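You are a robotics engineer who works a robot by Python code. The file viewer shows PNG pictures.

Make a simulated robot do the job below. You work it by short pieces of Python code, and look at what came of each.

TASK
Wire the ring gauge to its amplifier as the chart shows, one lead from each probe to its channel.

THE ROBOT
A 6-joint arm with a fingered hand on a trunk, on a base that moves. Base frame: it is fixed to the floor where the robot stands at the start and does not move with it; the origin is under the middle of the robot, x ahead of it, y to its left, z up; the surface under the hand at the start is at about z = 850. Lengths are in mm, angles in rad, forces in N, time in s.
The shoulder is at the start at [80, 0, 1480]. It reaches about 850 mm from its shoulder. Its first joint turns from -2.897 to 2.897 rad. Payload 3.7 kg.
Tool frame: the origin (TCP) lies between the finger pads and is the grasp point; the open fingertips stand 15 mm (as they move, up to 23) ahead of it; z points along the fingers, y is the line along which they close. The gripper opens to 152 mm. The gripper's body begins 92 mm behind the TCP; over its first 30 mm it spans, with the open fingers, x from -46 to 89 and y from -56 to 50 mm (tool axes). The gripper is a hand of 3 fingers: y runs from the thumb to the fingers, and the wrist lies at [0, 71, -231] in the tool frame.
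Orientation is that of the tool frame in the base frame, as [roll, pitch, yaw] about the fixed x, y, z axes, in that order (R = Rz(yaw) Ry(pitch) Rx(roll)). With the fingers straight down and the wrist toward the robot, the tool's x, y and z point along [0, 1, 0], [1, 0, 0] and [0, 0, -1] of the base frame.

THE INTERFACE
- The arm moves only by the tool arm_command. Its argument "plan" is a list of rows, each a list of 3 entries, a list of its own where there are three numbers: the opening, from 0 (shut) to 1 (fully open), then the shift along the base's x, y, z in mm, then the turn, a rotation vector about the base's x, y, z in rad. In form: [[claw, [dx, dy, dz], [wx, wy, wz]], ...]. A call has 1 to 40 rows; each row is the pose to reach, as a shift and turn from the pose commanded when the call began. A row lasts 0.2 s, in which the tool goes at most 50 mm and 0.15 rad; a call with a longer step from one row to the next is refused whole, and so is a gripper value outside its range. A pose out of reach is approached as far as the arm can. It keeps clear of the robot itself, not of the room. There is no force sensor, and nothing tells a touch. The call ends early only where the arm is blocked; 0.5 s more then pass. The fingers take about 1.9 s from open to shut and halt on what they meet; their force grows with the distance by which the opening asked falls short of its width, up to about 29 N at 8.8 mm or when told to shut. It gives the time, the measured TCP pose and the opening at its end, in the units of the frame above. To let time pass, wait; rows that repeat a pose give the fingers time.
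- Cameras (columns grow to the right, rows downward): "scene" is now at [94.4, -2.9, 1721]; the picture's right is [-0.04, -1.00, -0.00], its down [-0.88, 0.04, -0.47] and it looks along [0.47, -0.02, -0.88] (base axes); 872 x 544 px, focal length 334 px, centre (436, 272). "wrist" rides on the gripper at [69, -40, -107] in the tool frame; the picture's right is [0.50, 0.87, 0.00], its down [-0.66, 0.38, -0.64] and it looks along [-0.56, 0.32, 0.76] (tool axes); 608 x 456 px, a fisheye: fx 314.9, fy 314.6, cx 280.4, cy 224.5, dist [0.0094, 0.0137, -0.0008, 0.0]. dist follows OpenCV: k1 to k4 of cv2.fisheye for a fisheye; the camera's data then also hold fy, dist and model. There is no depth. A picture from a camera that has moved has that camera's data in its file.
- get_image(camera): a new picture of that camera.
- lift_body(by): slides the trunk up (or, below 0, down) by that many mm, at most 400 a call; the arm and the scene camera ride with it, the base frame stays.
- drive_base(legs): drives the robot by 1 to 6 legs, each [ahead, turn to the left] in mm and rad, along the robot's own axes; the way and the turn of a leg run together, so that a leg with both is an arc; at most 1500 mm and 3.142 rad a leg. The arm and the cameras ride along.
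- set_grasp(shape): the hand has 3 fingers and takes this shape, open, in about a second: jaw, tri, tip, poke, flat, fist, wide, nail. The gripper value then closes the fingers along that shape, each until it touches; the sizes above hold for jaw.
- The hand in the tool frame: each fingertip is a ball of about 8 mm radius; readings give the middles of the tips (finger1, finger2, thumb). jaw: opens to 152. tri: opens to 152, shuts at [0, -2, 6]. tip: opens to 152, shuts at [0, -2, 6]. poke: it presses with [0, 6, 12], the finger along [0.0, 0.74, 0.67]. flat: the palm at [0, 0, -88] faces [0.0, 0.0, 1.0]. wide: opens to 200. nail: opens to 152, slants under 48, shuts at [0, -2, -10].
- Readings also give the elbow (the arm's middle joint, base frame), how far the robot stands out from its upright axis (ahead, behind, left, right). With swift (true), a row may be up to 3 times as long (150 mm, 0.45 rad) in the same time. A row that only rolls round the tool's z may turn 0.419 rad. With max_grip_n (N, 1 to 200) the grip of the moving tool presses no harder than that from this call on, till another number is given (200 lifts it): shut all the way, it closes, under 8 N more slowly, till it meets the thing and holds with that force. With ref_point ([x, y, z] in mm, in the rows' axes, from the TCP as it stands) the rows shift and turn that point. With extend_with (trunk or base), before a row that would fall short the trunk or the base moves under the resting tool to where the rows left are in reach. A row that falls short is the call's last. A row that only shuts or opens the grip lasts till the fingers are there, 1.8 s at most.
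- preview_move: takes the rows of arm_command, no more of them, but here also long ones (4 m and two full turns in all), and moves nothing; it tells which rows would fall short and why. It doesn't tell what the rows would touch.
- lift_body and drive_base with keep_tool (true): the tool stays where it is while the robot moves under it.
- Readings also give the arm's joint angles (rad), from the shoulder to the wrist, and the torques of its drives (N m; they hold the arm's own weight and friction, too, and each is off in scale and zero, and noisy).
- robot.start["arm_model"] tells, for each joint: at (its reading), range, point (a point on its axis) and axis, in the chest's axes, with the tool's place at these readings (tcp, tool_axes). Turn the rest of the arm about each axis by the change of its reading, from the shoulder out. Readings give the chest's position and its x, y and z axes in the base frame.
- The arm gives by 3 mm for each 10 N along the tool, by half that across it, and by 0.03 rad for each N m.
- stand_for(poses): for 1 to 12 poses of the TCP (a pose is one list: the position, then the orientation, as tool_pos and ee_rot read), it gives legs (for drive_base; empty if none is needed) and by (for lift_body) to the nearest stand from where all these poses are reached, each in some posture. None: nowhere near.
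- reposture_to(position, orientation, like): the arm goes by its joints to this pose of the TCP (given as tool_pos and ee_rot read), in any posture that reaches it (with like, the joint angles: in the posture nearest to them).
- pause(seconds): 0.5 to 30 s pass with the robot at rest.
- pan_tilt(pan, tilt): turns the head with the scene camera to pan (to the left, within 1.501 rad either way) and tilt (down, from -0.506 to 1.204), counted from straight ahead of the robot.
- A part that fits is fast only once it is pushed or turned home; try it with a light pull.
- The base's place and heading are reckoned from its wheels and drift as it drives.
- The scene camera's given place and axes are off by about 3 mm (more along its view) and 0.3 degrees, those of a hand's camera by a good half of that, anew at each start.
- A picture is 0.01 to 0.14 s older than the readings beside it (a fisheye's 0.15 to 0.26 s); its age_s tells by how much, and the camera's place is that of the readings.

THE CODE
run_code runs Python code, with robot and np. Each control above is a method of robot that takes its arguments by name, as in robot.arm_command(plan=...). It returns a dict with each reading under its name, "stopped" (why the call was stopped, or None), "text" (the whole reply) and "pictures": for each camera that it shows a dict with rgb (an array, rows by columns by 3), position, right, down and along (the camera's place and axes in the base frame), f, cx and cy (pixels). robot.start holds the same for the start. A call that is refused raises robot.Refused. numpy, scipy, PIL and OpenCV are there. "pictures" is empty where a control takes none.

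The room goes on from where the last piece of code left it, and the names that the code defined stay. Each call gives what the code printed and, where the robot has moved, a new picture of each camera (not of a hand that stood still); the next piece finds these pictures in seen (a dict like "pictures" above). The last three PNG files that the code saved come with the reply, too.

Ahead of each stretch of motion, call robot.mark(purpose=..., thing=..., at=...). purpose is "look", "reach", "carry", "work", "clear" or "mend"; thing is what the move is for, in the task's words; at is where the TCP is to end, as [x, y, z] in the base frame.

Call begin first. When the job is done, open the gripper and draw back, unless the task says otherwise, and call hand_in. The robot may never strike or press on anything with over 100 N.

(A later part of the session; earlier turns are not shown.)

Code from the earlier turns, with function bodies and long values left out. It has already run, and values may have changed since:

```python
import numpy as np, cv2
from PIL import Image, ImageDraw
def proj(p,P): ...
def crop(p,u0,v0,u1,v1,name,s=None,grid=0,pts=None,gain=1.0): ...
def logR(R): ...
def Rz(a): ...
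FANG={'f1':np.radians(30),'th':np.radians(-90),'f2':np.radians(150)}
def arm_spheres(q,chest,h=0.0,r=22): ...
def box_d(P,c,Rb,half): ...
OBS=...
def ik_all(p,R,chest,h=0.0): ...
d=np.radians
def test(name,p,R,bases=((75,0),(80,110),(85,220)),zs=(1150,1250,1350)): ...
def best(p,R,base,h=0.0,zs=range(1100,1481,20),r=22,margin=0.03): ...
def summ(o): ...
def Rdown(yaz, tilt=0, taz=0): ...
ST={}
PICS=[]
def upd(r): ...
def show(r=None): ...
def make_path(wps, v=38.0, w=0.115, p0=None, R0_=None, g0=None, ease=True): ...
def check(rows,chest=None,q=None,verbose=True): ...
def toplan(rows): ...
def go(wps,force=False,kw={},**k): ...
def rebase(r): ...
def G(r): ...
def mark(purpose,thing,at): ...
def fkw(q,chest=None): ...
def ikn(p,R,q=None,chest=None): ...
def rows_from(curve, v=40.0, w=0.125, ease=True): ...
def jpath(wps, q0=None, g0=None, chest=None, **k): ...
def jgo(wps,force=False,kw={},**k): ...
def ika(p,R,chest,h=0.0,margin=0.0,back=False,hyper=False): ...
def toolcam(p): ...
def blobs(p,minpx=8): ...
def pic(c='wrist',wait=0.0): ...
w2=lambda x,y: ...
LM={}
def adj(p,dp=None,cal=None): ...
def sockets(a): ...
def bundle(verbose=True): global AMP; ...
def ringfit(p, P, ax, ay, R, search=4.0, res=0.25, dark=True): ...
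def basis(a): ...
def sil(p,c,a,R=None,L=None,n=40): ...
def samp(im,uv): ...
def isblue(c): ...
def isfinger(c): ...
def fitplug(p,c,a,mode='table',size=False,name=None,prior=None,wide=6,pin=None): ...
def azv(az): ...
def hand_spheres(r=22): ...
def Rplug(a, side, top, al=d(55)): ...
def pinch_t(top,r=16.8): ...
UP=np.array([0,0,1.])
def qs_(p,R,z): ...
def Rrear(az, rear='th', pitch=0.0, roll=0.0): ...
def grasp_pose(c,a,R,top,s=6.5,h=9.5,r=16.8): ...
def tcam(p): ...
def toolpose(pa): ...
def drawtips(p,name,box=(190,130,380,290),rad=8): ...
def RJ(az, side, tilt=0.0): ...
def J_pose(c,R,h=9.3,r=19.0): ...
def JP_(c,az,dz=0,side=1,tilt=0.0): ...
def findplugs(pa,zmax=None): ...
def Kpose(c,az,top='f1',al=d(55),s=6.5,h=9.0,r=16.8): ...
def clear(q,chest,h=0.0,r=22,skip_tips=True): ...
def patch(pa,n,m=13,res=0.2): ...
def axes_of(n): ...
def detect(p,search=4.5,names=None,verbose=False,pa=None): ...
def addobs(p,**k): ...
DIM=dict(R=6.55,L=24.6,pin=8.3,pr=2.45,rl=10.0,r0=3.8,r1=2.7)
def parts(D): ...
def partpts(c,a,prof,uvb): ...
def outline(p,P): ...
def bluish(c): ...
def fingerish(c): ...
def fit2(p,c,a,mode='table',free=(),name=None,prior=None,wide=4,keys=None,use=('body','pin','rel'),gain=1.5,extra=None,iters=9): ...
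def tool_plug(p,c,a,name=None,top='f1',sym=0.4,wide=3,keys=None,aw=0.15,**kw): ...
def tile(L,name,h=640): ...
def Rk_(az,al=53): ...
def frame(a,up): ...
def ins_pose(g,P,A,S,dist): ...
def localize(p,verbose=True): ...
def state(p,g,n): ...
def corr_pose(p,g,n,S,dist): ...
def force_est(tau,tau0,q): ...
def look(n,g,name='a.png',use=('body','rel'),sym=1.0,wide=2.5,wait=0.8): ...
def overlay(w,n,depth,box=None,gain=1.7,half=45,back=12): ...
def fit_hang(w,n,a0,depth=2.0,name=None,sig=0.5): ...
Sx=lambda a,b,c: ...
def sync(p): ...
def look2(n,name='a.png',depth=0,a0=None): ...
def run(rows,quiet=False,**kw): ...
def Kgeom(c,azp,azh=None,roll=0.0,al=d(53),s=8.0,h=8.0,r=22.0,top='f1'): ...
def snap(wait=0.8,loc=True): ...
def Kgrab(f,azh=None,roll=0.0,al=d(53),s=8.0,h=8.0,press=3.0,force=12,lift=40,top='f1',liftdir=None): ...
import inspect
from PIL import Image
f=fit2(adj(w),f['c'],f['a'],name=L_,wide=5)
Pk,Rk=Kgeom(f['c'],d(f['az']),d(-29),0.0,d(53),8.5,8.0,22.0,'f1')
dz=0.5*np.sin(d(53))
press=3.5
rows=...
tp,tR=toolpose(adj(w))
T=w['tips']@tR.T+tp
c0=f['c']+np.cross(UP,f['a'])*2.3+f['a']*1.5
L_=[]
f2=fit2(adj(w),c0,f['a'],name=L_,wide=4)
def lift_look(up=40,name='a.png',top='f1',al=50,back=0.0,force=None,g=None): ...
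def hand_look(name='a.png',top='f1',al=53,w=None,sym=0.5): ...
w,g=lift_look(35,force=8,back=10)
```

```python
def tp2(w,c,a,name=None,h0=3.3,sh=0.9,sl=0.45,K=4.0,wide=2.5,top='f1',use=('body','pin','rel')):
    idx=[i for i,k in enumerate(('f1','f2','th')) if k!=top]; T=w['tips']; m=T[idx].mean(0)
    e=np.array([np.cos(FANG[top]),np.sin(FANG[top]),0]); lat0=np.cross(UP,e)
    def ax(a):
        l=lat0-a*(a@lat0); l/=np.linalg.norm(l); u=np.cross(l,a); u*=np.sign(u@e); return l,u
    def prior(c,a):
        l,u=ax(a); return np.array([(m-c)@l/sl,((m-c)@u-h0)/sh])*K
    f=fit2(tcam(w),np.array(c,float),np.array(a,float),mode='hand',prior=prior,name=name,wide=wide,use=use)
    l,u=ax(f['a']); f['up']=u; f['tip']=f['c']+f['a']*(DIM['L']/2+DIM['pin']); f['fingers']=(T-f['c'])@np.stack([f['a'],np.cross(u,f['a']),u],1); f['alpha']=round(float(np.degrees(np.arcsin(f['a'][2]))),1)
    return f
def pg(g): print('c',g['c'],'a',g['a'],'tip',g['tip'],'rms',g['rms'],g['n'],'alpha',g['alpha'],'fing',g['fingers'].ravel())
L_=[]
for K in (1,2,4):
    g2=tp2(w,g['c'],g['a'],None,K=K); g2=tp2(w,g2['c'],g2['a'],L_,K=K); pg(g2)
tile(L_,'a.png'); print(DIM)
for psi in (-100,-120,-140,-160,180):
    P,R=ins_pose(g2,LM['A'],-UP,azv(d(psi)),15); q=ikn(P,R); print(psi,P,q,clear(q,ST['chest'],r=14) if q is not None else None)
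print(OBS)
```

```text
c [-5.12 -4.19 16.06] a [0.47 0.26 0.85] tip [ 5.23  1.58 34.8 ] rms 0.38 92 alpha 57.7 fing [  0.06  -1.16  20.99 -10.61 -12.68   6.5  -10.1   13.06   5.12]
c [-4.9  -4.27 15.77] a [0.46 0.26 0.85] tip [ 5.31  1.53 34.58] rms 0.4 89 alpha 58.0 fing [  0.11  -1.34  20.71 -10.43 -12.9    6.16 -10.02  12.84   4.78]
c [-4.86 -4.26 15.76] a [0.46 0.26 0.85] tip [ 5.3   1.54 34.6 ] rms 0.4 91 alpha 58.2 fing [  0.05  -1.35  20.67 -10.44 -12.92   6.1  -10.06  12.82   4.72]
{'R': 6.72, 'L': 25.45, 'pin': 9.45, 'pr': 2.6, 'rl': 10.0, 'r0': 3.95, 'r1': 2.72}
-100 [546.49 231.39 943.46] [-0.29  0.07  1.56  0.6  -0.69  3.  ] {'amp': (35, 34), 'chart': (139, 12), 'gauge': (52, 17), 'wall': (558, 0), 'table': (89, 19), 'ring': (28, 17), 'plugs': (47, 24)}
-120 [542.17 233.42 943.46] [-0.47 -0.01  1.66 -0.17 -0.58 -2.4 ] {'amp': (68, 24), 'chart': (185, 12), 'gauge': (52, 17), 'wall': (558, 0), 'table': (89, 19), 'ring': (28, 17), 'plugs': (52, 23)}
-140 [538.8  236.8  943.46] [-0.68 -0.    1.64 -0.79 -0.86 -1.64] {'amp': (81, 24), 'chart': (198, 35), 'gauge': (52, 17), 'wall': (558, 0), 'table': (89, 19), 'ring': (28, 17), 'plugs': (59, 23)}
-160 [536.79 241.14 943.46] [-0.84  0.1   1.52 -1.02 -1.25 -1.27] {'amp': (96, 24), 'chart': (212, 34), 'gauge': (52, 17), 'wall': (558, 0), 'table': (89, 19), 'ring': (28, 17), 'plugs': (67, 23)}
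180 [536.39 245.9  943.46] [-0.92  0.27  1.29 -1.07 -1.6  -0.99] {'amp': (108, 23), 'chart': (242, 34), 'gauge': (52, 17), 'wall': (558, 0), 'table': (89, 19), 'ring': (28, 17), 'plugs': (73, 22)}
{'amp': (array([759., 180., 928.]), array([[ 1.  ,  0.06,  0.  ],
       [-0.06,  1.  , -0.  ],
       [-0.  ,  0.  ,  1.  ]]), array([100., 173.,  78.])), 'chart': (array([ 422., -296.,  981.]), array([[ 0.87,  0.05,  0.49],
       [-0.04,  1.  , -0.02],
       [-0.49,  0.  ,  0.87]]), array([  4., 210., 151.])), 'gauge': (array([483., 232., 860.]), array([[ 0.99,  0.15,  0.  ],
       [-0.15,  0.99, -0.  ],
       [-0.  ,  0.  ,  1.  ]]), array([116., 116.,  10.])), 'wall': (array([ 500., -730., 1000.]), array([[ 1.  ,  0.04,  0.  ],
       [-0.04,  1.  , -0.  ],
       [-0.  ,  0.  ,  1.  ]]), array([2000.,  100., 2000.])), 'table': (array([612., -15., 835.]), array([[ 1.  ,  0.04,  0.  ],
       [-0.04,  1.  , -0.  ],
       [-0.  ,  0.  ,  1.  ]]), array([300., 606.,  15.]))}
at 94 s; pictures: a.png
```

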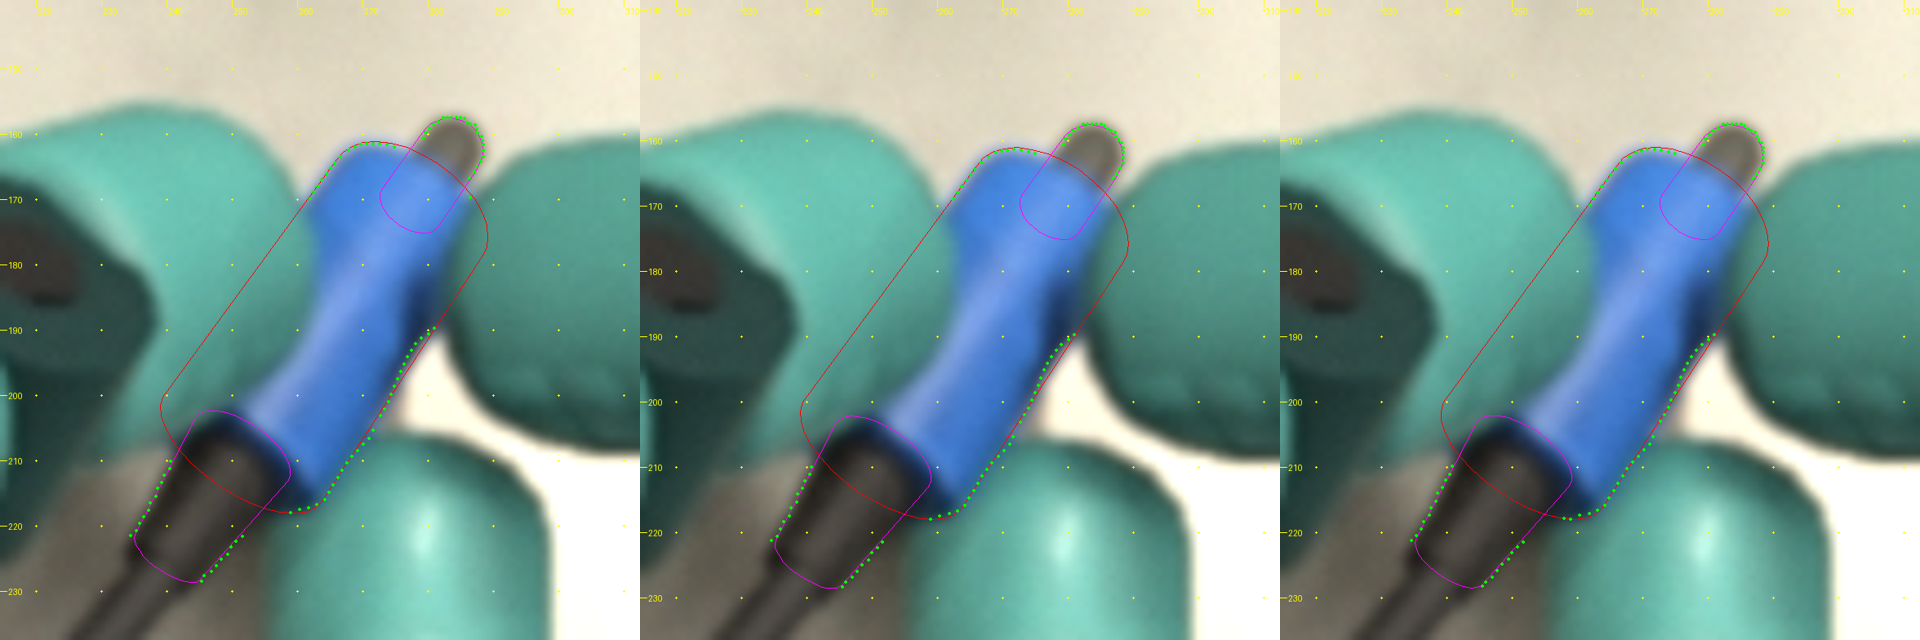

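```python
def tp2(w,c,a,name=None,h0=3.5,sh=1.0,sl=0.45,K=4.0,wide=2.5,top='f1',use=('body','pin','rel')):
    idx=[i for i,k in enumerate(('f1','f2','th')) if k!=top]; T=w['tips']; m=T[idx].mean(0); tc=tcam(w)
    e=np.array([np.cos(FANG[top]),np.sin(FANG[top]),0]); lat0=np.cross(UP,e)
    def ax(a):
        l=lat0-a*(a@lat0); l/=np.linalg.norm(l); u=np.cross(l,a); u*=np.sign(u@e); return l,u
    def prior(c,a):
        l,u=ax(a); r=c-np.asarray(tc['position']); r/=np.linalg.norm(r); rl,ru=r@l,r@u
        wl,wh=(rl/sl)**2,(ru/sh)**2
        t=(wl*((m-c)@l)/rl+wh*((m-c)@u-h0)/ru)/(wl+wh)
        return np.array([t*np.sqrt(wl+wh)*K])
    f=fit2(tc,np.array(c,float),np.array(a,float),mode='hand',prior=prior,name=name,wide=wide,use=use)
    l,u=ax(f['a']); f['up']=u; f['tip']=f['c']+f['a']*(DIM['L']/2+DIM['pin']); f['fingers']=(T-f['c'])@np.stack([f['a'],np.cross(u,f['a']),u],1); f['alpha']=round(float(np.degrees(np.arcsin(f['a'][2]))),1)
    return f
g2=tp2(w,g2['c'],g2['a']); g2=tp2(w,g2['c'],g2['a']); pg(g2); g=g2
sync(w)
PSI=d(-150)
P,R=ins_pose(g,LM['A'],-UP,azv(PSI),18)
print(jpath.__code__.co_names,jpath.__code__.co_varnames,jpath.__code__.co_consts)
q0=ikn(ST['cp'],ST['cR']); q1=ikn(P,R); print(q0,q1)
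o=fkw(q0*0.5+q1*0.5,ST['chest']) if 'chest' in fkw.__code__.co_varnames else None; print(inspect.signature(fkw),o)
```

```text
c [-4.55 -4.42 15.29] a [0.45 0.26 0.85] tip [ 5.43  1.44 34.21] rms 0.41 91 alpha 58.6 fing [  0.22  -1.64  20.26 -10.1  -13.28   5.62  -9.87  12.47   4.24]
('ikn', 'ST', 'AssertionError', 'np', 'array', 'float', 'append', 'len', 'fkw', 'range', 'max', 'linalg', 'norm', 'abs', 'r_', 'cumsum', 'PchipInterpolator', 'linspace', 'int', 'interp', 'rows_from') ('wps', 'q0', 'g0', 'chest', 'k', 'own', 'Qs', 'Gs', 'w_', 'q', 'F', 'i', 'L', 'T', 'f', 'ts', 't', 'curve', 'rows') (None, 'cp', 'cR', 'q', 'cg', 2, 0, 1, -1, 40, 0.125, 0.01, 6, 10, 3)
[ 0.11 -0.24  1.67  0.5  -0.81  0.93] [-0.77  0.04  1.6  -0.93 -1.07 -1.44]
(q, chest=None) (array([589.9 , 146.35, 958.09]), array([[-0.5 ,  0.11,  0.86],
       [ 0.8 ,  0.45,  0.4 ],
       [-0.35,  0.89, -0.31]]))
at 94 s; pictures: none, as the robot has not moved
```

```python
def tipR(g,P,R): return P+R@g['tip'],R@g['a']
def showpath(rows,g=None,step=2):
    q=ikn(ST['cp'],ST['cR'])
    for i,(p_,R_,g_) in enumerate(rows):
        qq=ikn(p_,R_,q)
        if qq is not None: q=qq
        if i%step==0 or i==len(rows)-1:
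            s_=''
            if g is not None:
                t_,a_=tipR(g,p_,R_); s_='tip %s az %d el %d'%(np.round(t_),np.degrees(np.arctan2(a_[1],a_[0])),np.degrees(np.arcsin(a_[2])))
            print(i,np.round(p_),'z',np.round(R_[:,2],2),'q',qq,s_)
Rm=Rplug(azv(d(-85))*np.cos(d(35))-UP*np.sin(d(35)),UP,'f1',d(58))
for Pm in ([520,90,985],):
    print(ikn(np.array(Pm,float),Rm))
wps=[(np.array([520,90,985.]),Rm,G(14)),(P+UP*22+np.array([-3,-12,0]),R,G(14)),(P,R,G(14))]
rows=jpath(wps); check(rows); showpath(rows,g)
```

```text
[-0.44  0.13  1.83 -0.2  -1.4   2.82]
rows 51 q end [-0.77  0.04  1.6  -0.93 -1.07 -1.44] min q5 -1.40 min q3 1.60 {'amp': (51, 22, 35), 'chart': (40, 32, 0), 'gauge': (55, 17, 50), 'wall': (557, 6, 2), 'table': (42, 29, 0), 'ring': (31, 17, 50), 'plugs': (62, 23, 50)}
0 [529. -44. 897.] z [ 0.65 -0.39 -0.65] q [ 0.08 -0.22  1.67  0.47 -0.83  1.04] tip [555. -58. 879.] az -31 el -8
2 [532. -22. 900.] z [ 0.5  -0.39 -0.78] q [-0.01 -0.15  1.71  0.35 -0.95  1.46] tip [553. -37. 877.] az -40 el -19
4 [530.   5. 913.] z [ 0.32 -0.39 -0.86] q [-0.12 -0.07  1.74  0.23 -1.08  1.88] tip [545. -11. 886.] az -52 el -28
6 [526.  36. 935.] z [ 0.16 -0.38 -0.91] q [-0.23  0.01  1.78  0.1  -1.21  2.28] tip [535.  19. 906.] az -66 el -34
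8 [521.  73. 966.] z [ 0.04 -0.36 -0.93] q [-0.35  0.09  1.81 -0.06 -1.34  2.66] tip [525.  56. 936.] az -80 el -37
10 [525.  84. 992.] z [ 0.09 -0.47 -0.88] q [-0.48  0.13  1.83 -0.27 -1.4   2.75] tip [530.  63. 965.] az -80 el -29
12 [ 537.   71. 1006.] z [ 0.2  -0.59 -0.78] q [-0.51  0.12  1.83 -0.33 -1.39  2.55] tip [547.  47. 983.] az -71 el -19
14 [ 552.   63. 1021.] z [ 0.32 -0.67 -0.67] q [-0.53  0.11  1.83 -0.37 -1.39  2.33] tip [ 566.   37. 1002.] az -61 el -10
16 [ 568.   59. 1036.] z [ 0.45 -0.7  -0.56] q [-0.54  0.11  1.83 -0.4  -1.38  2.1 ] tip [ 587.   34. 1022.] az -51 el -2
18 [ 584.   62. 1052.] z [ 0.57 -0.69 -0.45] q [-0.55  0.1   1.82 -0.43 -1.37  1.87] tip [ 607.   39. 1041.] az -41 el 3
20 [ 599.   70. 1065.] z [ 0.69 -0.64 -0.34] q [-0.56  0.1   1.82 -0.45 -1.37  1.64] tip [ 626.   49. 1058.] az -29 el 8
22 [ 612.   83. 1077.] z [ 0.79 -0.55 -0.25] q [-0.57  0.09  1.82 -0.47 -1.36  1.4 ] tip [ 642.   67. 1072.] az -17 el 11
24 [ 623.  100. 1086.] z [ 0.88 -0.44 -0.18] q [-0.58  0.08  1.82 -0.49 -1.35  1.17] tip [ 655.   89. 1082.] az -5 el 12
26 [ 630.  120. 1091.] z [ 0.94 -0.3  -0.13] q [-0.59  0.08  1.82 -0.51 -1.34  0.93] tip [ 664.  114. 1088.] az 7 el 11
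28 [ 634.  142. 1092.] z [ 0.98 -0.15 -0.12] q [-0.6   0.07  1.81 -0.52 -1.33  0.7 ] tip [ 668.  142. 1089.] az 19 el 8
30 [ 633.  165. 1089.] z [ 0.99  0.   -0.12] q [-0.6   0.06  1.81 -0.54 -1.32  0.47] tip [ 667.  170. 1084.] az 29 el 2
32 [ 629.  186. 1081.] z [ 0.98  0.15 -0.16] q [-0.61  0.06  1.81 -0.56 -1.31  0.23] tip [ 662.  197. 1075.] az 39 el -3
34 [ 622.  206. 1071.] z [ 0.93  0.28 -0.22] q [-0.62  0.05  1.8  -0.58 -1.3   0.  ] tip [ 652.  220. 1062.] az 48 el -11
36 [ 611.  222. 1057.] z [ 0.87  0.39 -0.3 ] q [-0.63  0.05  1.8  -0.6  -1.28 -0.23] tip [ 638.  239. 1044.] az 57 el -20
38 [ 597.  234. 1041.] z [ 0.79  0.46 -0.4 ] q [-0.63  0.04  1.79 -0.62 -1.27 -0.46] tip [ 621.  253. 1025.] az 64 el -30
40 [ 583.  240. 1024.] z [ 0.7  0.5 -0.5] q [-0.64  0.03  1.79 -0.65 -1.25 -0.68] tip [ 603.  260. 1003.] az 72 el -41
42 [ 568.  242. 1007.] z [ 0.61  0.5  -0.61] q [-0.66  0.03  1.78 -0.68 -1.23 -0.91] tip [585. 260. 982.] az 79 el -51
44 [554. 239. 991.] z [ 0.53  0.46 -0.71] q [-0.67  0.02  1.77 -0.71 -1.21 -1.12] tip [568. 254. 963.] az 87 el -62
46 [542. 232. 977.] z [ 0.47  0.39 -0.79] q [-0.69  0.02  1.76 -0.76 -1.18 -1.33] tip [554. 244. 946.] az 97 el -73
48 [535. 226. 968.] z [ 0.44  0.29 -0.85] q [-0.72  0.01  1.74 -0.83 -1.14 -1.5 ] tip [546. 232. 936.] az 116 el -85
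code84:10: RuntimeWarning: invalid value encountered in arcsin
  t_,a_=tipR(g,p_,R_); s_='tip %s az %d el %d'%(np.round(t_),np.degrees(np.arctan2(a_[1],a_[0])),np.degrees(np.arcsin(a_[2])))
Traceback (most recent call last):
  File "code84", line 16, in <module>
    rows=jpath(wps); check(rows); showpath(rows,g)
                                  ~~~~~~~~^^^^^^^^
  File "code84", line 10, in showpath
    t_,a_=tipR(g,p_,R_); s_='tip %s az %d el %d'%(np.round(t_),np.degrees(np.arctan2(a_[1],a_[0])),np.degrees(np.arcsin(a_[2])))
                            ~~~~~~~~~~~~~~~~~~~~^~~~~~~~~~~~~~~~~~~~~~~~~~~~~~~~~~~~~~~~~~~~~~~~~~~~~~~~~~~~~~~~~~~~~~~~~~~~~~~~
ValueError: cannot convert float NaN to integer
at 94 s; pictures: none, as the robot has not moved
```

```python
def showpath(rows,g=None,step=2):
    q=ikn(ST['cp'],ST['cR'])
    for i,(p_,R_,g_) in enumerate(rows):
        qq=ikn(p_,R_,q)
        if qq is not None: q=qq
        if i%step==0 or i==len(rows)-1:
            s_=''
            if g is not None:
                t_,a_=tipR(g,p_,R_); s_='tip %s az %d el %d'%(np.round(t_),np.degrees(np.arctan2(a_[1],a_[0])),np.degrees(np.arcsin(np.clip(a_[2],-1,1))))
            print(i,np.round(p_),'z',np.round(R_[:,2],2),'q',qq,s_)
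for n in 'ABCDEFGHJK':
    print(n)
    for psi in (-30,-50,-70,-85,-95,-105):
        P,R=ins_pose(g,LM[n],-UP,azv(d(psi)),-9); qs=[q for q in ika(P,R,ST['chest']) if abs(q[3])<1.8]
        for q in qs[:1]:
            c_=clear(q,ST['chest'],r=20); print('   ',psi,q,'amp',c_['amp'],'chart',c_['chart'],'ring',c_['ring'])
```

```text
A
    -50 [-0.17  0.64  0.56  1.14 -1.26  1.85] amp (-30, 34) chart (108, 10) ring (1, 17)
    -70 [-0.17  0.34  1.09  1.07 -1.05  2.24] amp (-13, 34) chart (101, 11) ring (1, 17)
    -85 [-0.21  0.19  1.31  0.94 -0.84  2.51] amp (8, 34) chart (111, 12) ring (1, 17)
    -95 [-0.26  0.11  1.42  0.78 -0.68  2.75] amp (25, 34) chart (126, 12) ring (1, 17)
B
    -50 [-0.08  0.56  0.71  1.1  -1.37  1.88] amp (-26, 34) chart (74, 11) ring (1, 17)
    -70 [-0.06  0.3   1.15  1.07 -1.16  2.21] amp (-9, 34) chart (65, 12) ring (1, 17)
    -85 [-0.09  0.15  1.37  0.98 -0.94  2.44] amp (12, 34) chart (74, 13) ring (1, 17)
    -95 [-0.14  0.07  1.47  0.86 -0.78  2.64] amp (29, 34) chart (87, 13) ring (1, 17)
    -105 [-0.2  -0.    1.55  0.65 -0.63  2.92] amp (48, 34) chart (108, 13) ring (1, 17)
C
    -50 [-0.01  0.41  0.98  1.07 -1.48  1.95] amp (2, 34) chart (48, 11) ring (1, 17)
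    -70 [ 0.02  0.19  1.31  1.06 -1.25  2.21] amp (19, 34) chart (38, 13) ring (1, 17)
    -85 [-0.    0.05  1.49  0.99 -1.03  2.41] amp (40, 34) chart (47, 13) ring (1, 17)
    -95 [-0.04 -0.03  1.59  0.9  -0.86  2.57] amp (57, 34) chart (66, 13) ring (1, 17)
    -105 [-0.11 -0.11  1.66  0.73 -0.69  2.81] amp (77, 34) chart (90, 13) ring (1, 17)
D
    -30 [-0.06  0.46  0.89  1.01 -1.71  1.77] amp (40, 35) chart (65, 11) ring (1, 17)
    -50 [ 0.01  0.25  1.22  1.07 -1.54  2.02] amp (44, 34) chart (41, 12) ring (1, 17)
    -70 [ 0.04  0.06  1.48  1.05 -1.29  2.23] amp (61, 34) chart (33, 13) ring (1, 17)
    -85 [ 0.02 -0.08  1.63  0.99 -1.06  2.41] amp (82, 34) chart (56, 13) ring (1, 17)
    -95 [-0.02 -0.16  1.71  0.91 -0.88  2.56] amp (99, 34) chart (81, 13) ring (1, 17)
    -105 [-0.1  -0.23  1.78  0.75 -0.69  2.79] amp (119, 34) chart (106, 15) ring (1, 17)
E
    -30 [-0.12  0.31  1.13  1.03 -1.72  1.88] amp (80, 35) chart (84, 12) ring (1, 17)
    -50 [-0.05  0.13  1.4   1.07 -1.51  2.09] amp (84, 34) chart (59, 13) ring (1, 17)
    -70 [-0.03 -0.06  1.61  1.04 -1.24  2.28] amp (101, 34) chart (64, 13) ring (1, 17)
    -85 [-0.06 -0.19  1.74  0.97 -0.99  2.46] amp (122, 34) chart (93, 13) ring (1, 17)
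    -95 [-0.12 -0.27  1.8   0.87 -0.79  2.63] amp (139, 34) chart (118, 13) ring (1, 17)
    -105 [-0.23 -0.33  1.85  0.64 -0.59  2.93] amp (158, 34) chart (128, 35) ring (1, 17)
F
    -30 [-0.22  0.27  1.2   1.05 -1.64  1.96] amp (102, 35) chart (118, 11) ring (1, 17)
    -50 [-0.17  0.08  1.46  1.06 -1.41  2.16] amp (106, 34) chart (98, 13) ring (1, 17)
    -70 [-0.18 -0.1   1.66  1.01 -1.11  2.37] amp (123, 34) chart (106, 13) ring (1, 17)
    -85 [-0.24 -0.23  1.77  0.89 -0.84  2.59] amp (144, 34) chart (133, 13) ring (1, 17)
    -95 [-0.33 -0.3   1.83  0.71 -0.64  2.85] amp (161, 34) chart (157, 13) ring (1, 17)
    -105 [-0.47 -0.35  1.86  0.29 -0.47 -2.93] amp (181, 34) chart (165, 35) ring (1, 17)
G
    -30 [-0.32  0.33  1.11  1.07 -1.53  1.98] amp (98, 35) chart (149, 11) ring (1, 17)
    -50 [-0.29  0.13  1.39  1.06 -1.3   2.21] amp (102, 34) chart (135, 12) ring (1, 17)
    -70 [-0.32 -0.05  1.61  0.97 -0.99  2.46] amp (119, 34) chart (142, 13) ring (1, 17)
    -85 [-0.41 -0.17  1.72  0.77 -0.72  2.76] amp (140, 34) chart (165, 13) ring (1, 17)
    -105 [-0.64 -0.27  1.81 -0.05 -0.47 -2.55] amp (177, 34) chart (208, 35) ring (1, 17)
H
    -30 [-0.37  0.49  0.84  1.08 -1.44  1.9 ] amp (70, 35) chart (167, 10) ring (1, 17)
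    -50 [-0.35  0.25  1.22  1.07 -1.23  2.19] amp (74, 34) chart (153, 11) ring (1, 17)
    -70 [-0.38  0.06  1.47  0.95 -0.93  2.49] amp (91, 34) chart (160, 12) ring (1, 17)
    -85 [-0.47 -0.05  1.61  0.72 -0.68  2.82] amp (112, 34) chart (180, 12) ring (1, 17)
    -105 [-0.67 -0.14  1.7  -0.09 -0.49 -2.49] amp (148, 34) chart (220, 12) ring (1, 17)
J
    -50 [-0.33  0.41  0.97  1.1  -1.2   2.1 ] amp (32, 34) chart (152, 10) ring (1, 17)
    -70 [-0.36  0.2   1.3   0.99 -0.93  2.42] amp (48, 34) chart (155, 11) ring (1, 17)
    -85 [-0.43  0.07  1.46  0.78 -0.7   2.75] amp (70, 34) chart (172, 12) ring (1, 17)
    -105 [-0.59 -0.03  1.58  0.04 -0.49 -2.65] amp (106, 34) chart (208, 11) ring (1, 17)
K
    -50 [-0.26  0.56  0.71  1.13 -1.21  1.96] amp (-8, 34) chart (134, 10) ring (1, 17)
    -70 [-0.28  0.3   1.15  1.04 -0.97  2.32] amp (9, 34) chart (133, 11) ring (1, 17)
    -85 [-0.33  0.16  1.35  0.87 -0.75  2.63] amp (30, 34) chart (147, 12) ring (1, 17)
    -95 [-0.39  0.09  1.44  0.65 -0.6   2.92] amp (47, 34) chart (162, 12) ring (1, 17)
    -105 [-0.47  0.04  1.51  0.27 -0.5  -2.91] amp (67, 34) chart (182, 12) ring (1, 17)
at 94 s; pictures: none, as the robot has not moved
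```

```python
PSI=d(-96); S=azv(PSI)
P,R=ins_pose(g,LM['A'],-UP,S,18)
Rm=Rplug(azv(d(-62))*np.cos(d(42))-UP*np.sin(d(42)),azv(d(-70))*np.sin(d(42))+UP*np.cos(d(42)),'f1',d(58))
wps=[(np.array([528,90,965.]),Rm,G(14)),(P+UP*16+np.array([-3,-22,0]),R,G(14)),(P,R,G(14))]
rows=jpath(wps); check(rows); showpath(rows,g)
```

```text
rows 18 q end [-0.27  0.09  1.54  0.67 -0.75  2.89] min q5 -1.26 min q3 1.54 {'amp': (28, 34, 17), 'chart': (48, 32, 0), 'gauge': (55, 17, 17), 'wall': (557, 6, 1), 'table': (50, 24, 0), 'ring': (31, 17, 17), 'plugs': (47, 23, 17)}
0 [534. -32. 906.] z [ 0.67 -0.37 -0.64] q [ 0.05 -0.21  1.7   0.45 -0.89  1.03] tip [561. -45. 888.] az -28 el -8
2 [545.  22. 941.] z [ 0.52 -0.37 -0.77] q [-0.15 -0.09  1.83  0.26 -1.17  1.53] tip [567.   8. 918.] az -34 el -19
4 [541.  52. 956.] z [ 0.38 -0.35 -0.85] q [-0.24 -0.03  1.86  0.21 -1.24  1.88] tip [558.  37. 930.] az -43 el -27
6 [534.  74. 962.] z [ 0.27 -0.3  -0.92] q [-0.27  0.01  1.87  0.2  -1.26  2.16] tip [547.  61. 933.] az -53 el -35
8 [527.  93. 965.] z [ 0.16 -0.21 -0.97] q [-0.28  0.04  1.87  0.2  -1.26  2.41] tip [536.  81. 933.] az -63 el -43
10 [523. 126. 961.] z [ 0.1  -0.02 -1.  ] q [-0.26  0.05  1.83  0.32 -1.19  2.57] tip [529. 120. 927.] az -67 el -55
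12 [523. 161. 960.] z [ 0.05  0.18 -0.98] q [-0.24  0.05  1.79  0.46 -1.1   2.69] tip [527. 162. 926.] az -70 el -68
14 [528. 192. 965.] z [ 0.03  0.38 -0.92] q [-0.22  0.06  1.73  0.59 -0.99  2.8 ] tip [531. 200. 931.] az -74 el -80
16 [547. 217. 956.] z [ 0.06  0.52 -0.85] q [-0.23  0.08  1.59  0.68 -0.8   2.89] tip [550. 230. 924.] az 100 el -89
17 [547. 232. 946.] z [ 0.06  0.52 -0.85] q [-0.27  0.09  1.54  0.67 -0.75  2.89] tip [550. 245. 914.] az -74 el -90
at 94 s; pictures: none, as the robot has not moved
```

```python
def look3(n,g,name='a.png',h0=3.5,wide=2.5,use=('body','pin','rel'),half=40):
    w=pic(wait=0.8); w['id']='P%d'%w['id']; addobs(w); localize(w)
    L_=[]; gg=tp2(w,g['c'],g['a'],None,h0=h0,wide=wide+1.5,use=use); gg=tp2(w,gg['c'],gg['a'],L_,h0=h0,wide=wide,use=use); pg(gg); state(w,gg,n)
    ax,ay,nn=axes_of(n); m=proj(adj(w),LM[n])
    L_.append(crop(w,m[0]-half,m[1]-half,m[0]+half,m[1]+half,None,grid=10,gain=1.4,pts=proj(adj(w),[LM[n]+r*(ax*np.cos(t)+ay*np.sin(t)) for r in((3,9) if n[0]=='s' else (3,)) for t in np.arange(10)*np.pi/5]))); tile(L_,name)
    return w,gg
mark('carry','plug of the lead in channel 4, to probe A',P)
run(rows)
w,g1=look3('A',g)
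```

```text
t 98.4 p [546.5, 231.5, 946.2] e [-2.837, 0.462, -1.08] gap 15.4 tips [[8.1, 4.7, 4.5], [-10.9, 6.2, 5.2], [-0.2, -16.1, 6.1]] 
  q [-0.278, 0.091, 0.0, 1.545, 0.658, -0.737, 2.902] tau [0.71, 10.2, -0.64, 6.6, 0.41, 0.8, 0.12] chest [71.2, 0.8, 1479.0] stop None
  err [-0.63 -0.18 -0.05] [-0.   -0.01 -0.  ]
loc ['A', 'B', 'C', 'D', 'E', 'G', 'H'] [ 1.37  0.17 -1.11] [ 0.4 -0.2  0.7] res [0.08 0.1  0.06 0.07 0.06 0.31 0.3 ]
c [-4.39 -4.59 16.83] a [0.43 0.26 0.86] tip [ 5.24  1.2  35.95] rms 0.46 58 alpha 59.6 fing [ -2.78  -1.82  19.58 -10.04 -12.69   5.68 -10.43  11.97   3.6 ]
tip: depth -15.66  right -1.50  down/near 0.14 | tilt -0.9 -0.1 deg | cmd-tool [ 0.63 -0.47  0.99]
at 98 s; pictures: scene, wrist, a.png
```

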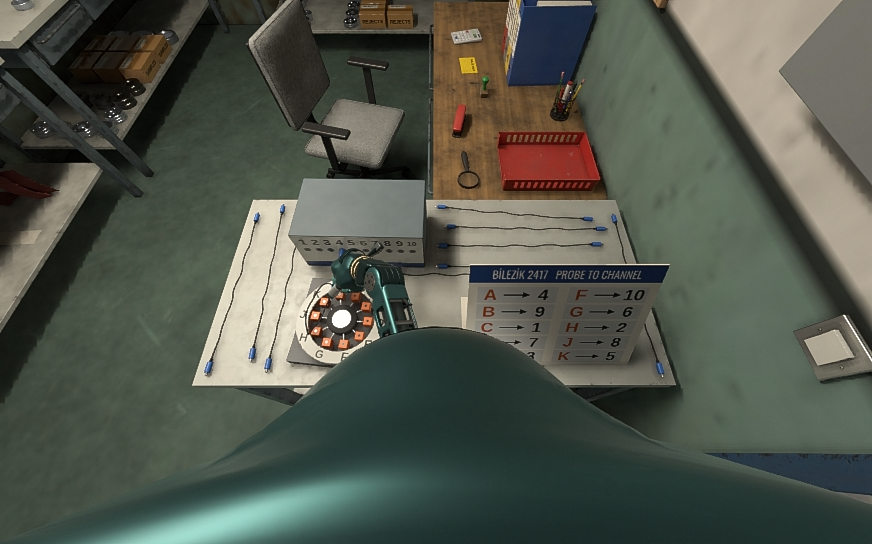

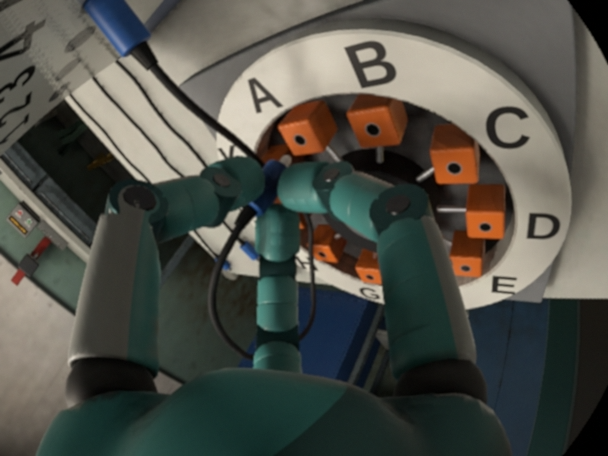

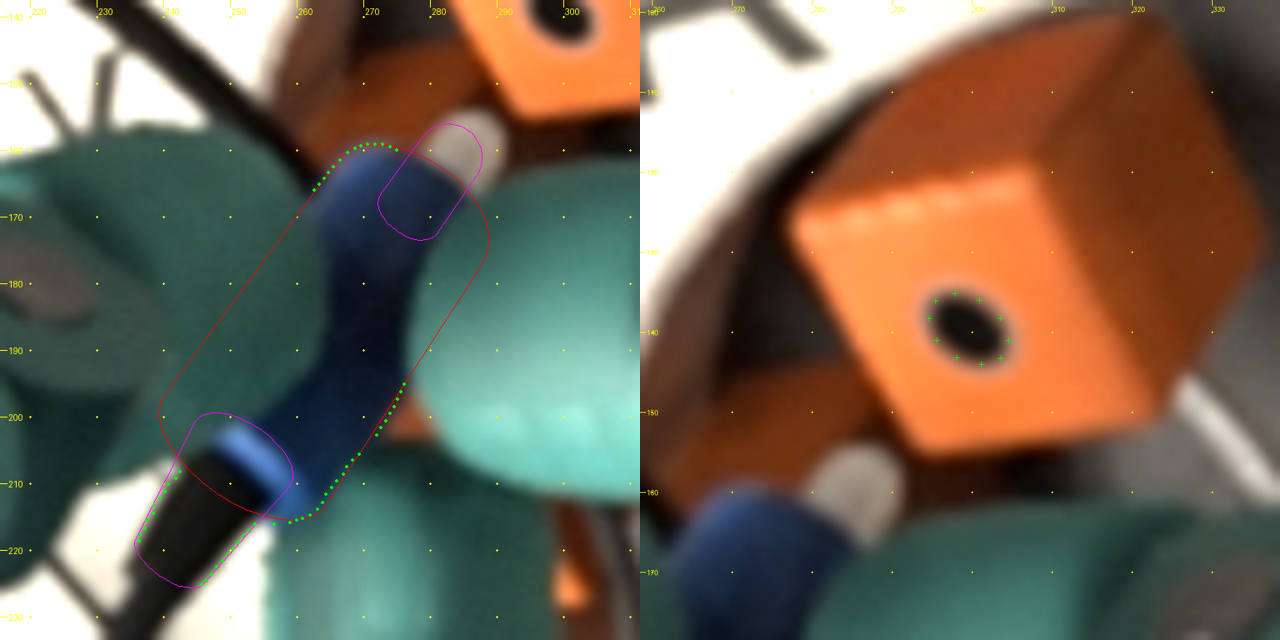

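```python
from scipy.ndimage import map_coordinates
def samp(I,uv): return np.stack([map_coordinates(I[...,k],[uv[...,1],uv[...,0]],order=1,mode='nearest') for k in range(3)],-1)
def pinfit(w,cam,c,a,rng=5.0,arc=95):
    I=w['rgb'].astype(float); h=DIM['L']/2+DIM['pin']-DIM['pr']; P=c+a*h; m=proj(cam,P)
    r_=P-np.asarray(cam['position']); r_/=np.linalg.norm(r_); e1=a-r_*(a@r_); e1/=np.linalg.norm(e1); e2=np.cross(r_,e1)
    th=d(np.linspace(-arc,arc,27)); circ=proj(cam,[P+DIM['pr']*(e1*np.cos(t)+e2*np.sin(t)) for t in th])-m; nrm=circ/np.linalg.norm(circ,axis=1)[:,None]
    def sc(o):
        q=m+o+circ; i_=samp(I,q-nrm*0.7); o_=samp(I,q+nrm*0.7); gmag=np.linalg.norm(i_-o_,axis=1)
        ins=samp(I,m+o+circ*0.5); gray=(ins.max(1)-ins.min(1))/(ins.max(1)+10)
        return np.mean(np.sqrt(gmag))*np.exp(-3*max(0,gray.mean()-0.25))
    gr=np.arange(-rng,rng+.1,0.5); S_=[(sc(np.array([x,y])),x,y) for x in gr for y in gr]; b=max(S_)
    gr=np.arange(-0.5,0.51,0.1); b=max((sc(np.array([b[1]+x,b[2]+y])),b[1]+x,b[2]+y) for x in gr for y in gr)
    return m+np.array(b[1:]),b[0],circ
def tp2(w,c,a,name=None,h0=3.5,sh=1.0,sl=0.45,K=4.0,wide=2.5,top='f1',use=('body','rel'),pin=None,pw=5.0):
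    idx=[i for i,k in enumerate(('f1','f2','th')) if k!=top]; T=w['tips']; m=T[idx].mean(0); tc=tcam(w)
    e=np.array([np.cos(FANG[top]),np.sin(FANG[top]),0]); lat0=np.cross(UP,e); h=DIM['L']/2+DIM['pin']-DIM['pr']
    def ax(a):
        l=lat0-a*(a@lat0); l/=np.linalg.norm(l); u=np.cross(l,a); u*=np.sign(u@e); return l,u
    def prior(c,a):
        l,u=ax(a); r=c-np.asarray(tc['position']); r/=np.linalg.norm(r); rl,ru=r@l,r@u
        wl,wh=(rl/sl)**2,(ru/sh)**2
        t=(wl*((m-c)@l)/rl+wh*((m-c)@u-h0)/ru)/(wl+wh); o=[t*np.sqrt(wl+wh)*K]
        if pin is not None: o+=list(np.tile((proj(tc,c+a*h)-pin)*pw/2,4))
        return np.array(o)
    f=fit2(tc,np.array(c,float),np.array(a,float),mode='hand',prior=prior,name=name,wide=wide,use=use)
    l,u=ax(f['a']); f['up']=u; f['tip']=f['c']+f['a']*(DIM['L']/2+DIM['pin']); f['fingers']=(T-f['c'])@np.stack([f['a'],np.cross(u,f['a']),u],1); f['alpha']=round(float(np.degrees(np.arcsin(f['a'][2]))),1)
    return f
def inhand(w,g,L_=None,h0=3.5,rng=5.0,wide=2.5,pin='auto'):
    if isinstance(pin,str): pin,sc,_=pinfit(w,tcam(w),g['c'],g['a'],rng); print('pin',pin,round(sc,1))
    gg=tp2(w,g['c'],g['a'],None,h0=h0,wide=wide+1.5,pin=pin); gg=tp2(w,gg['c'],gg['a'],L_,h0=h0,wide=wide,pin=pin); pg(gg); return gg
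def look3(n,g,name='a.png',h0=3.5,half=40,w=None,**k):
    if w is None: w=pic(wait=0.8); w['id']='P%d'%w['id']; addobs(w); localize(w)
    L_=[]; gg=inhand(w,g,L_,h0,**k); state(w,gg,n)
    ax,ay,nn=axes_of(n); m=proj(adj(w),LM[n])
    L_.append(crop(w,m[0]-half,m[1]-half,m[0]+half,m[1]+half,None,grid=10,gain=1.4,pts=proj(adj(w),[LM[n]+r*(ax*np.cos(t)+ay*np.sin(t)) for r in((3,9) if n[0]=='s' else (3,)) for t in np.arange(10)*np.pi/5]))); tile(L_,name)
    return w,gg
w,g1=look3('A',g1,w=w)
```

```text
pin [286.22 159.21] 8.2
c [-3.79 -4.94 15.15] a [0.58 0.27 0.77] tip [ 8.99  1.06 32.25] rms 0.6 54 alpha 50.4 fing [  1.26  -2.48  18.44  -8.75 -12.75   5.87  -7.93  11.9    3.85]
tip: depth -17.19  right 3.33  down/near -1.31 | tilt 8.4 -2.7 deg | cmd-tool [ 0.63 -0.47  0.99]
at 98 s; pictures: a.png
```

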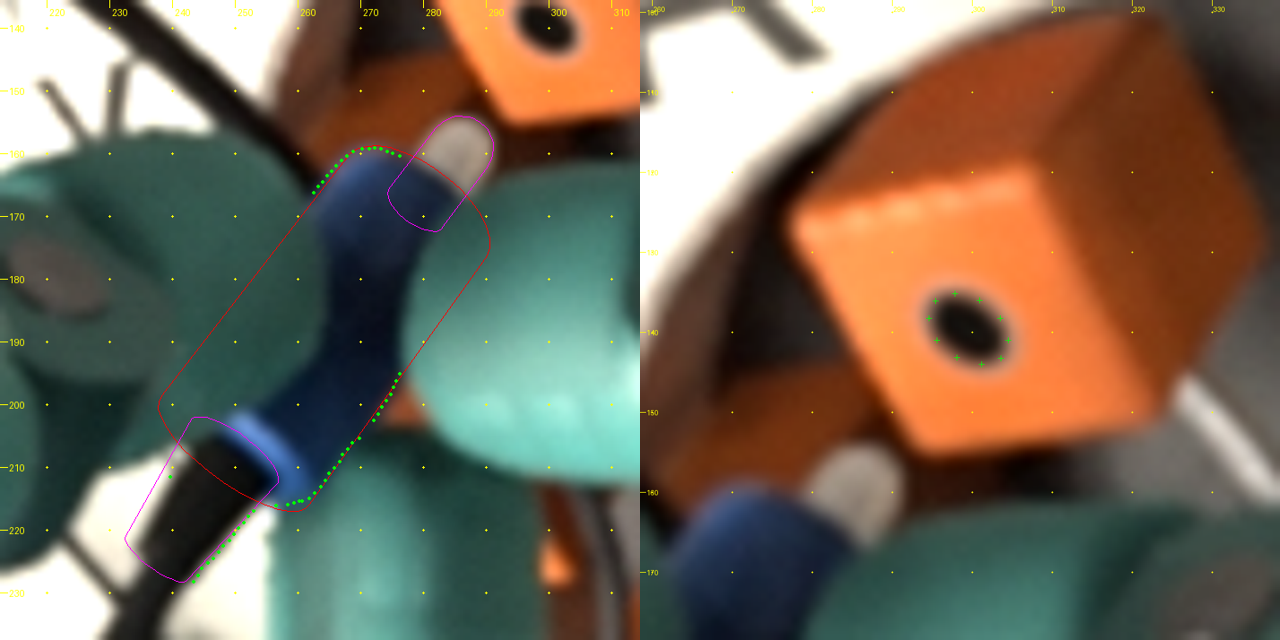

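```python
def zoom(w,u0,v0,u1,v1,s=12,gam=0.6,grid=10,curves=()):
    I=w['rgb'].astype(float)/255; I=(I**gam*255).astype(np.uint8); u0,v0,u1,v1=map(int,(u0,v0,u1,v1))
    J=Image.fromarray(I).crop((u0,v0,u1,v1)).resize(((u1-u0)*s,(v1-v0)*s),Image.BICUBIC); Dr=ImageDraw.Draw(J); T=lambda q:((q[0]-u0+.5)*s,(q[1]-v0+.5)*s)
    if grid:
        for u in range(-(-u0//grid)*grid,u1,grid):
            Dr.text((T((u,0))[0]-8,0),str(u),fill=(255,255,0))
            for v in range(-(-v0//grid)*grid,v1,grid):
                x,y=T((u,v)); Dr.ellipse((x-1,y-1,x+1,y+1),fill=(255,255,0))
        for v in range(-(-v0//grid)*grid,v1,grid): Dr.text((0,T((0,v))[1]-5),str(v),fill=(255,255,0))
    for cv_,col in curves: Dr.line([T(q) for q in cv_],fill=col)
    return J
def plugcurves(cam,c,a,col=(255,0,0)):
    o=[]
    for k,v in parts(DIM).items():
        h=outline(cam,partpts(c,a,v,basis(a)))[1]; o.append((list(h)+[h[0]],col))
    b1=np.cross(a,[0.3,0.5,0.8]); b1/=np.linalg.norm(b1); b2=np.cross(a,b1); th=np.linspace(0,2*np.pi,40)
    for x,r in ((-DIM['L']/2,DIM['R']),(-DIM['L']/2-DIM['rl'],DIM['r1'])):
        o.append((proj(cam,[c+a*x+r*(b1*np.cos(t)+b2*np.sin(t)) for t in th]),col))
    return o
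A_=zoom(w,222,146,302,240,s=10,gam=0.55); B_=zoom(PICS[-2],222,146,302,240,s=10,gam=0.7)
J=Image.new('RGB',(1600,940)); J.paste(A_,(0,0)); J.paste(B_,(800,0)); J.save('a.png'); print(PICS[-2]['id'],w['id'])
```

```text
P59 P60
at 98 s; pictures: a.png
```

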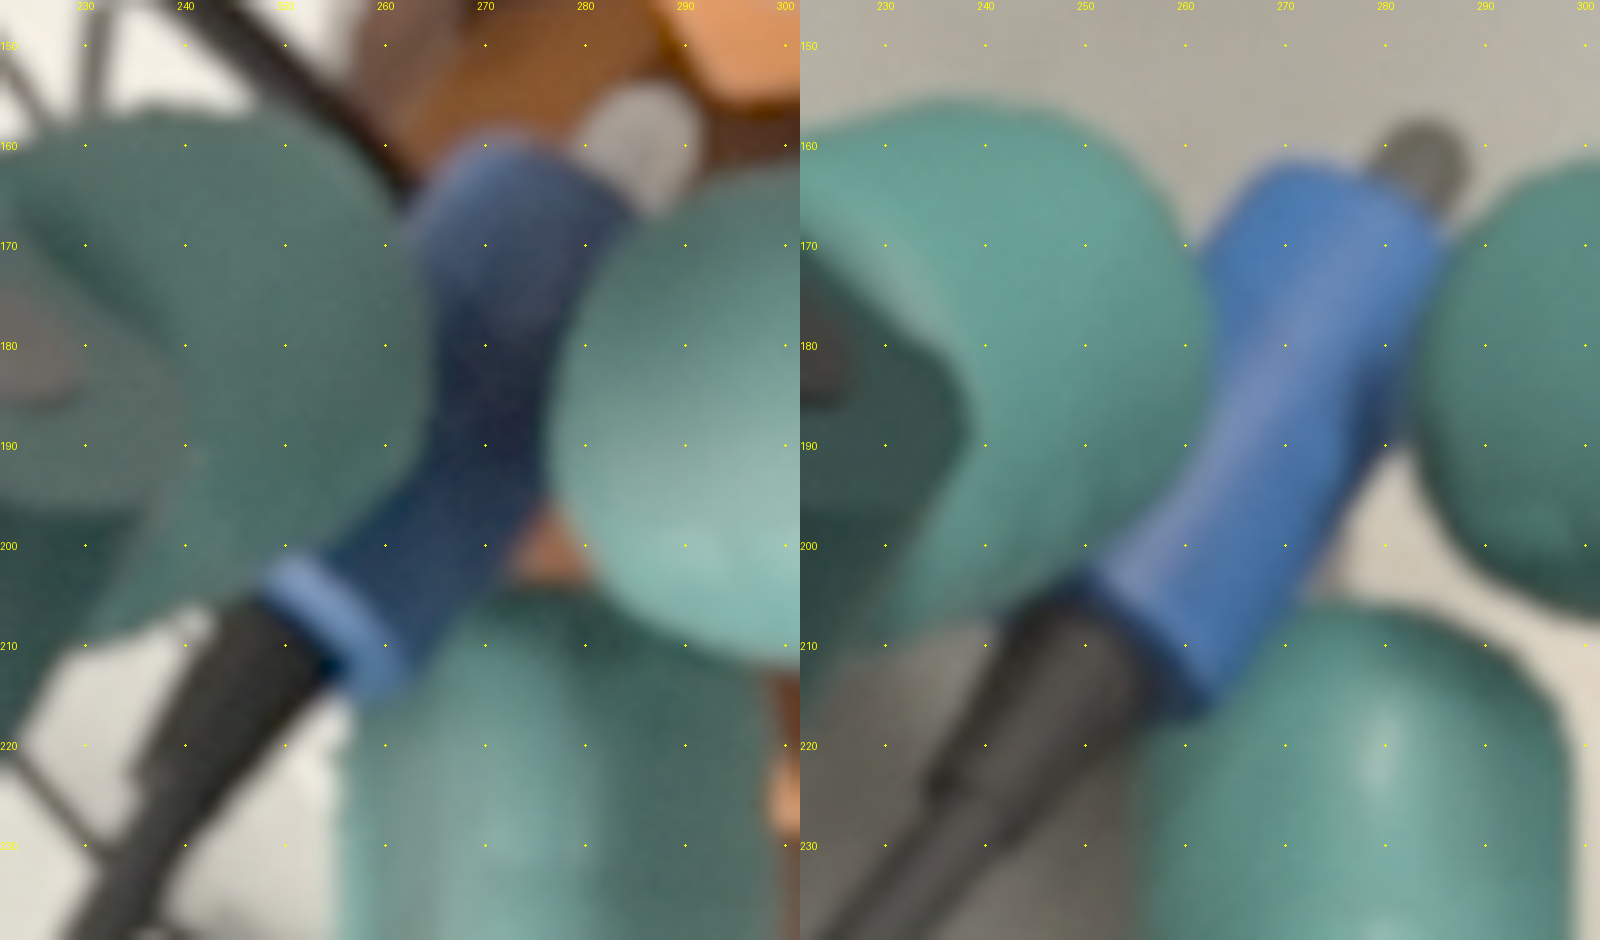

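```python
def lin(w,gm=2.2): return (w['rgb'].astype(float)/255)**gm
def pinfit(w,cam,c,a,rng=5.0,arc=105,pr=2.75,gm=2.2,freer=False):
    I=lin(w,gm); Is=w['rgb'].astype(float); h=DIM['L']/2+DIM['pin']-DIM['pr']; P=c+a*h; m=proj(cam,P)
    r_=P-np.asarray(cam['position']); r_/=np.linalg.norm(r_); e1=a-r_*(a@r_); e1/=np.linalg.norm(e1); e2=np.cross(r_,e1)
    th=d(np.linspace(-arc,arc,29)); pts=[P+pr*((e1*np.cos(t)+e2*np.sin(t)) if abs(t)<=np.pi/2 else (e2*np.sign(t)-e1*(abs(t)-np.pi/2))) for t in th]
    circ=proj(cam,pts)-m; tn=np.gradient(circ,axis=0); nrm=np.stack([tn[:,1],-tn[:,0]],1); nrm/=np.linalg.norm(nrm,axis=1)[:,None]; nrm*=np.sign((nrm*circ).sum(1))[:,None]
    def sc(o,k=1.0):
        q=m+o+circ*k; gmag=np.linalg.norm(samp(I,q-nrm*0.7)-samp(I,q+nrm*0.7),axis=1)
        ins=samp(Is,m+o+circ*0.5); gray=(ins.max(1)-ins.min(1))/(ins.max(1)+10)
        return np.mean(np.sqrt(gmag))*np.exp(-3*max(0,gray.mean()-0.25))
    gr=np.arange(-rng,rng+.1,0.5); b=max((sc(np.array([x,y])),x,y,1.0) for x in gr for y in gr)
    gr=np.arange(-0.6,0.61,0.1); b=max((sc(np.array([b[1]+x,b[2]+y]),k),b[1]+x,b[2]+y,k) for x in gr for y in gr for k in (np.arange(0.85,1.2,0.025) if freer else (1.0,)))
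    return m+np.array(b[1:3]),b[0],b[3]*pr
for gm in (1.0,1.6,2.2):
    print(gm,pinfit(w,tcam(w),g['c'],g['a'],gm=gm,freer=True),pinfit(PICS[-2],tcam(PICS[-2]),g['c'],g['a'],gm=gm,freer=True))
```

```text
1.0 (array([286.1 , 159.39]), np.float64(0.5099435114067282), np.float64(2.6812500000000004)) (array([283.8 , 162.19]), np.float64(0.51074361918591), np.float64(2.40625))
1.6 (array([286.  , 159.39]), np.float64(0.42815524352816386), np.float64(2.54375)) (array([283.9 , 162.09]), np.float64(0.4979257886571787), np.float64(2.475))
2.2 (array([285.8 , 159.59]), np.float64(0.34777791946272457), np.float64(2.54375)) (array([283.8 , 162.19]), np.float64(0.4555290881275178), np.float64(2.54375))
at 98 s; pictures: none, as the robot has not moved
```

```python
pinfit.__defaults__=(5.0,105,2.55,2.2,False)
def tp2(w,c,a,name=None,h0=3.5,sh=1.0,sl=0.45,K=4.0,wide=2.5,top='f1',use=('body','rel'),pin=None,pw=5.0,a0=None,aw=1.0):
    idx=[i for i,k in enumerate(('f1','f2','th')) if k!=top]; T=w['tips']; m=T[idx].mean(0); tc=tcam(w)
    e=np.array([np.cos(FANG[top]),np.sin(FANG[top]),0]); lat0=np.cross(UP,e); h=DIM['L']/2+DIM['pin']-DIM['pr']
    def ax(a):
        l=lat0-a*(a@lat0); l/=np.linalg.norm(l); u=np.cross(l,a); u*=np.sign(u@e); return l,u
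    def prior(c,a):
        l,u=ax(a); r=c-np.asarray(tc['position']); r/=np.linalg.norm(r); rl,ru=r@l,r@u
        wl,wh=(rl/sl)**2,(ru/sh)**2
        t=(wl*((m-c)@l)/rl+wh*((m-c)@u-h0)/ru)/(wl+wh); o=[t*np.sqrt(wl+wh)*K]
        if pin is not None: o+=list(np.tile((proj(tc,c+a*h)-pin)*pw/2,4))
        if a0 is not None: o+=[np.degrees((a-a0)@r)*aw*0.5]*4
        return np.array(o)
    f=fit2(tc,np.array(c,float),np.array(a,float),mode='hand',prior=prior,name=name,wide=wide,use=use)
    l,u=ax(f['a']); f['up']=u; f['tip']=f['c']+f['a']*(DIM['L']/2+DIM['pin']); f['fingers']=(T-f['c'])@np.stack([f['a'],np.cross(u,f['a']),u],1); f['alpha']=round(float(np.degrees(np.arcsin(f['a'][2]))),1)
    return f
def inhand(w,g,L_=None,h0=3.5,rng=5.0,wide=2.5,pin='auto',aw=1.0):
    if isinstance(pin,str): pin,sc,_=pinfit(w,tcam(w),g['c'],g['a'],rng); print('pin',pin,round(sc,2))
    k=dict(h0=h0,pin=pin,a0=g['a'].copy(),aw=aw)
    gg=tp2(w,g['c'],g['a'],None,wide=wide+1.5,**k); gg=tp2(w,gg['c'],gg['a'],L_,wide=wide,**k); pg(gg); return gg
g0=inhand(PICS[-2],g,aw=0.1)
for aw in (0.3,1,2):
    _,g1=look3('A',g0,w=w,aw=aw)
```

```text
pin [283.8  162.19] 0.46
c [-4.48 -4.5  15.02] a [0.47 0.26 0.84] tip [ 5.96  1.31 33.7 ] rms 0.48 68 alpha 57.4 fing [  0.82  -1.75  20.09  -9.92 -13.27   5.66  -9.41  12.47   4.27]
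pin [285.76 159.63] 0.35
c [-3.84 -4.7  15.82] a [0.53 0.27 0.8 ] tip [ 7.88  1.28 33.67] rms 0.72 62 alpha 53.6 fing [ -0.26  -2.17  18.82  -9.34 -12.69   5.76  -8.97  11.97   3.71]
tip: depth -16.41  right 1.79  down/near -0.74 | tilt 5.2 -1.7 deg | cmd-tool [ 0.63 -0.47  0.99]
pin [285.76 159.63] 0.35
c [-3.82 -4.61 16.08] a [0.51 0.27 0.82] tip [ 7.55  1.38 34.15] rms 0.68 62 alpha 54.6 fing [ -0.81  -2.09  18.92  -9.57 -12.7    5.71  -9.38  11.97   3.65]
tip: depth -16.12  right 1.31  down/near -0.54 | tilt 4.2 -1.3 deg | cmd-tool [ 0.63 -0.47  0.99]
pin [285.76 159.63] 0.35
c [-3.79 -4.48 16.45] a [0.49 0.27 0.83] tip [ 7.1   1.49 34.82] rms 0.68 61 alpha 55.9 fing [ -1.59  -1.99  19.02  -9.93 -12.69   5.62  -9.94  11.97   3.55]
tip: depth -15.72  right 0.65  down/near -0.29 | tilt 2.8 -0.9 deg | cmd-tool [ 0.63 -0.47  0.99]
at 98 s; pictures: a.png
```

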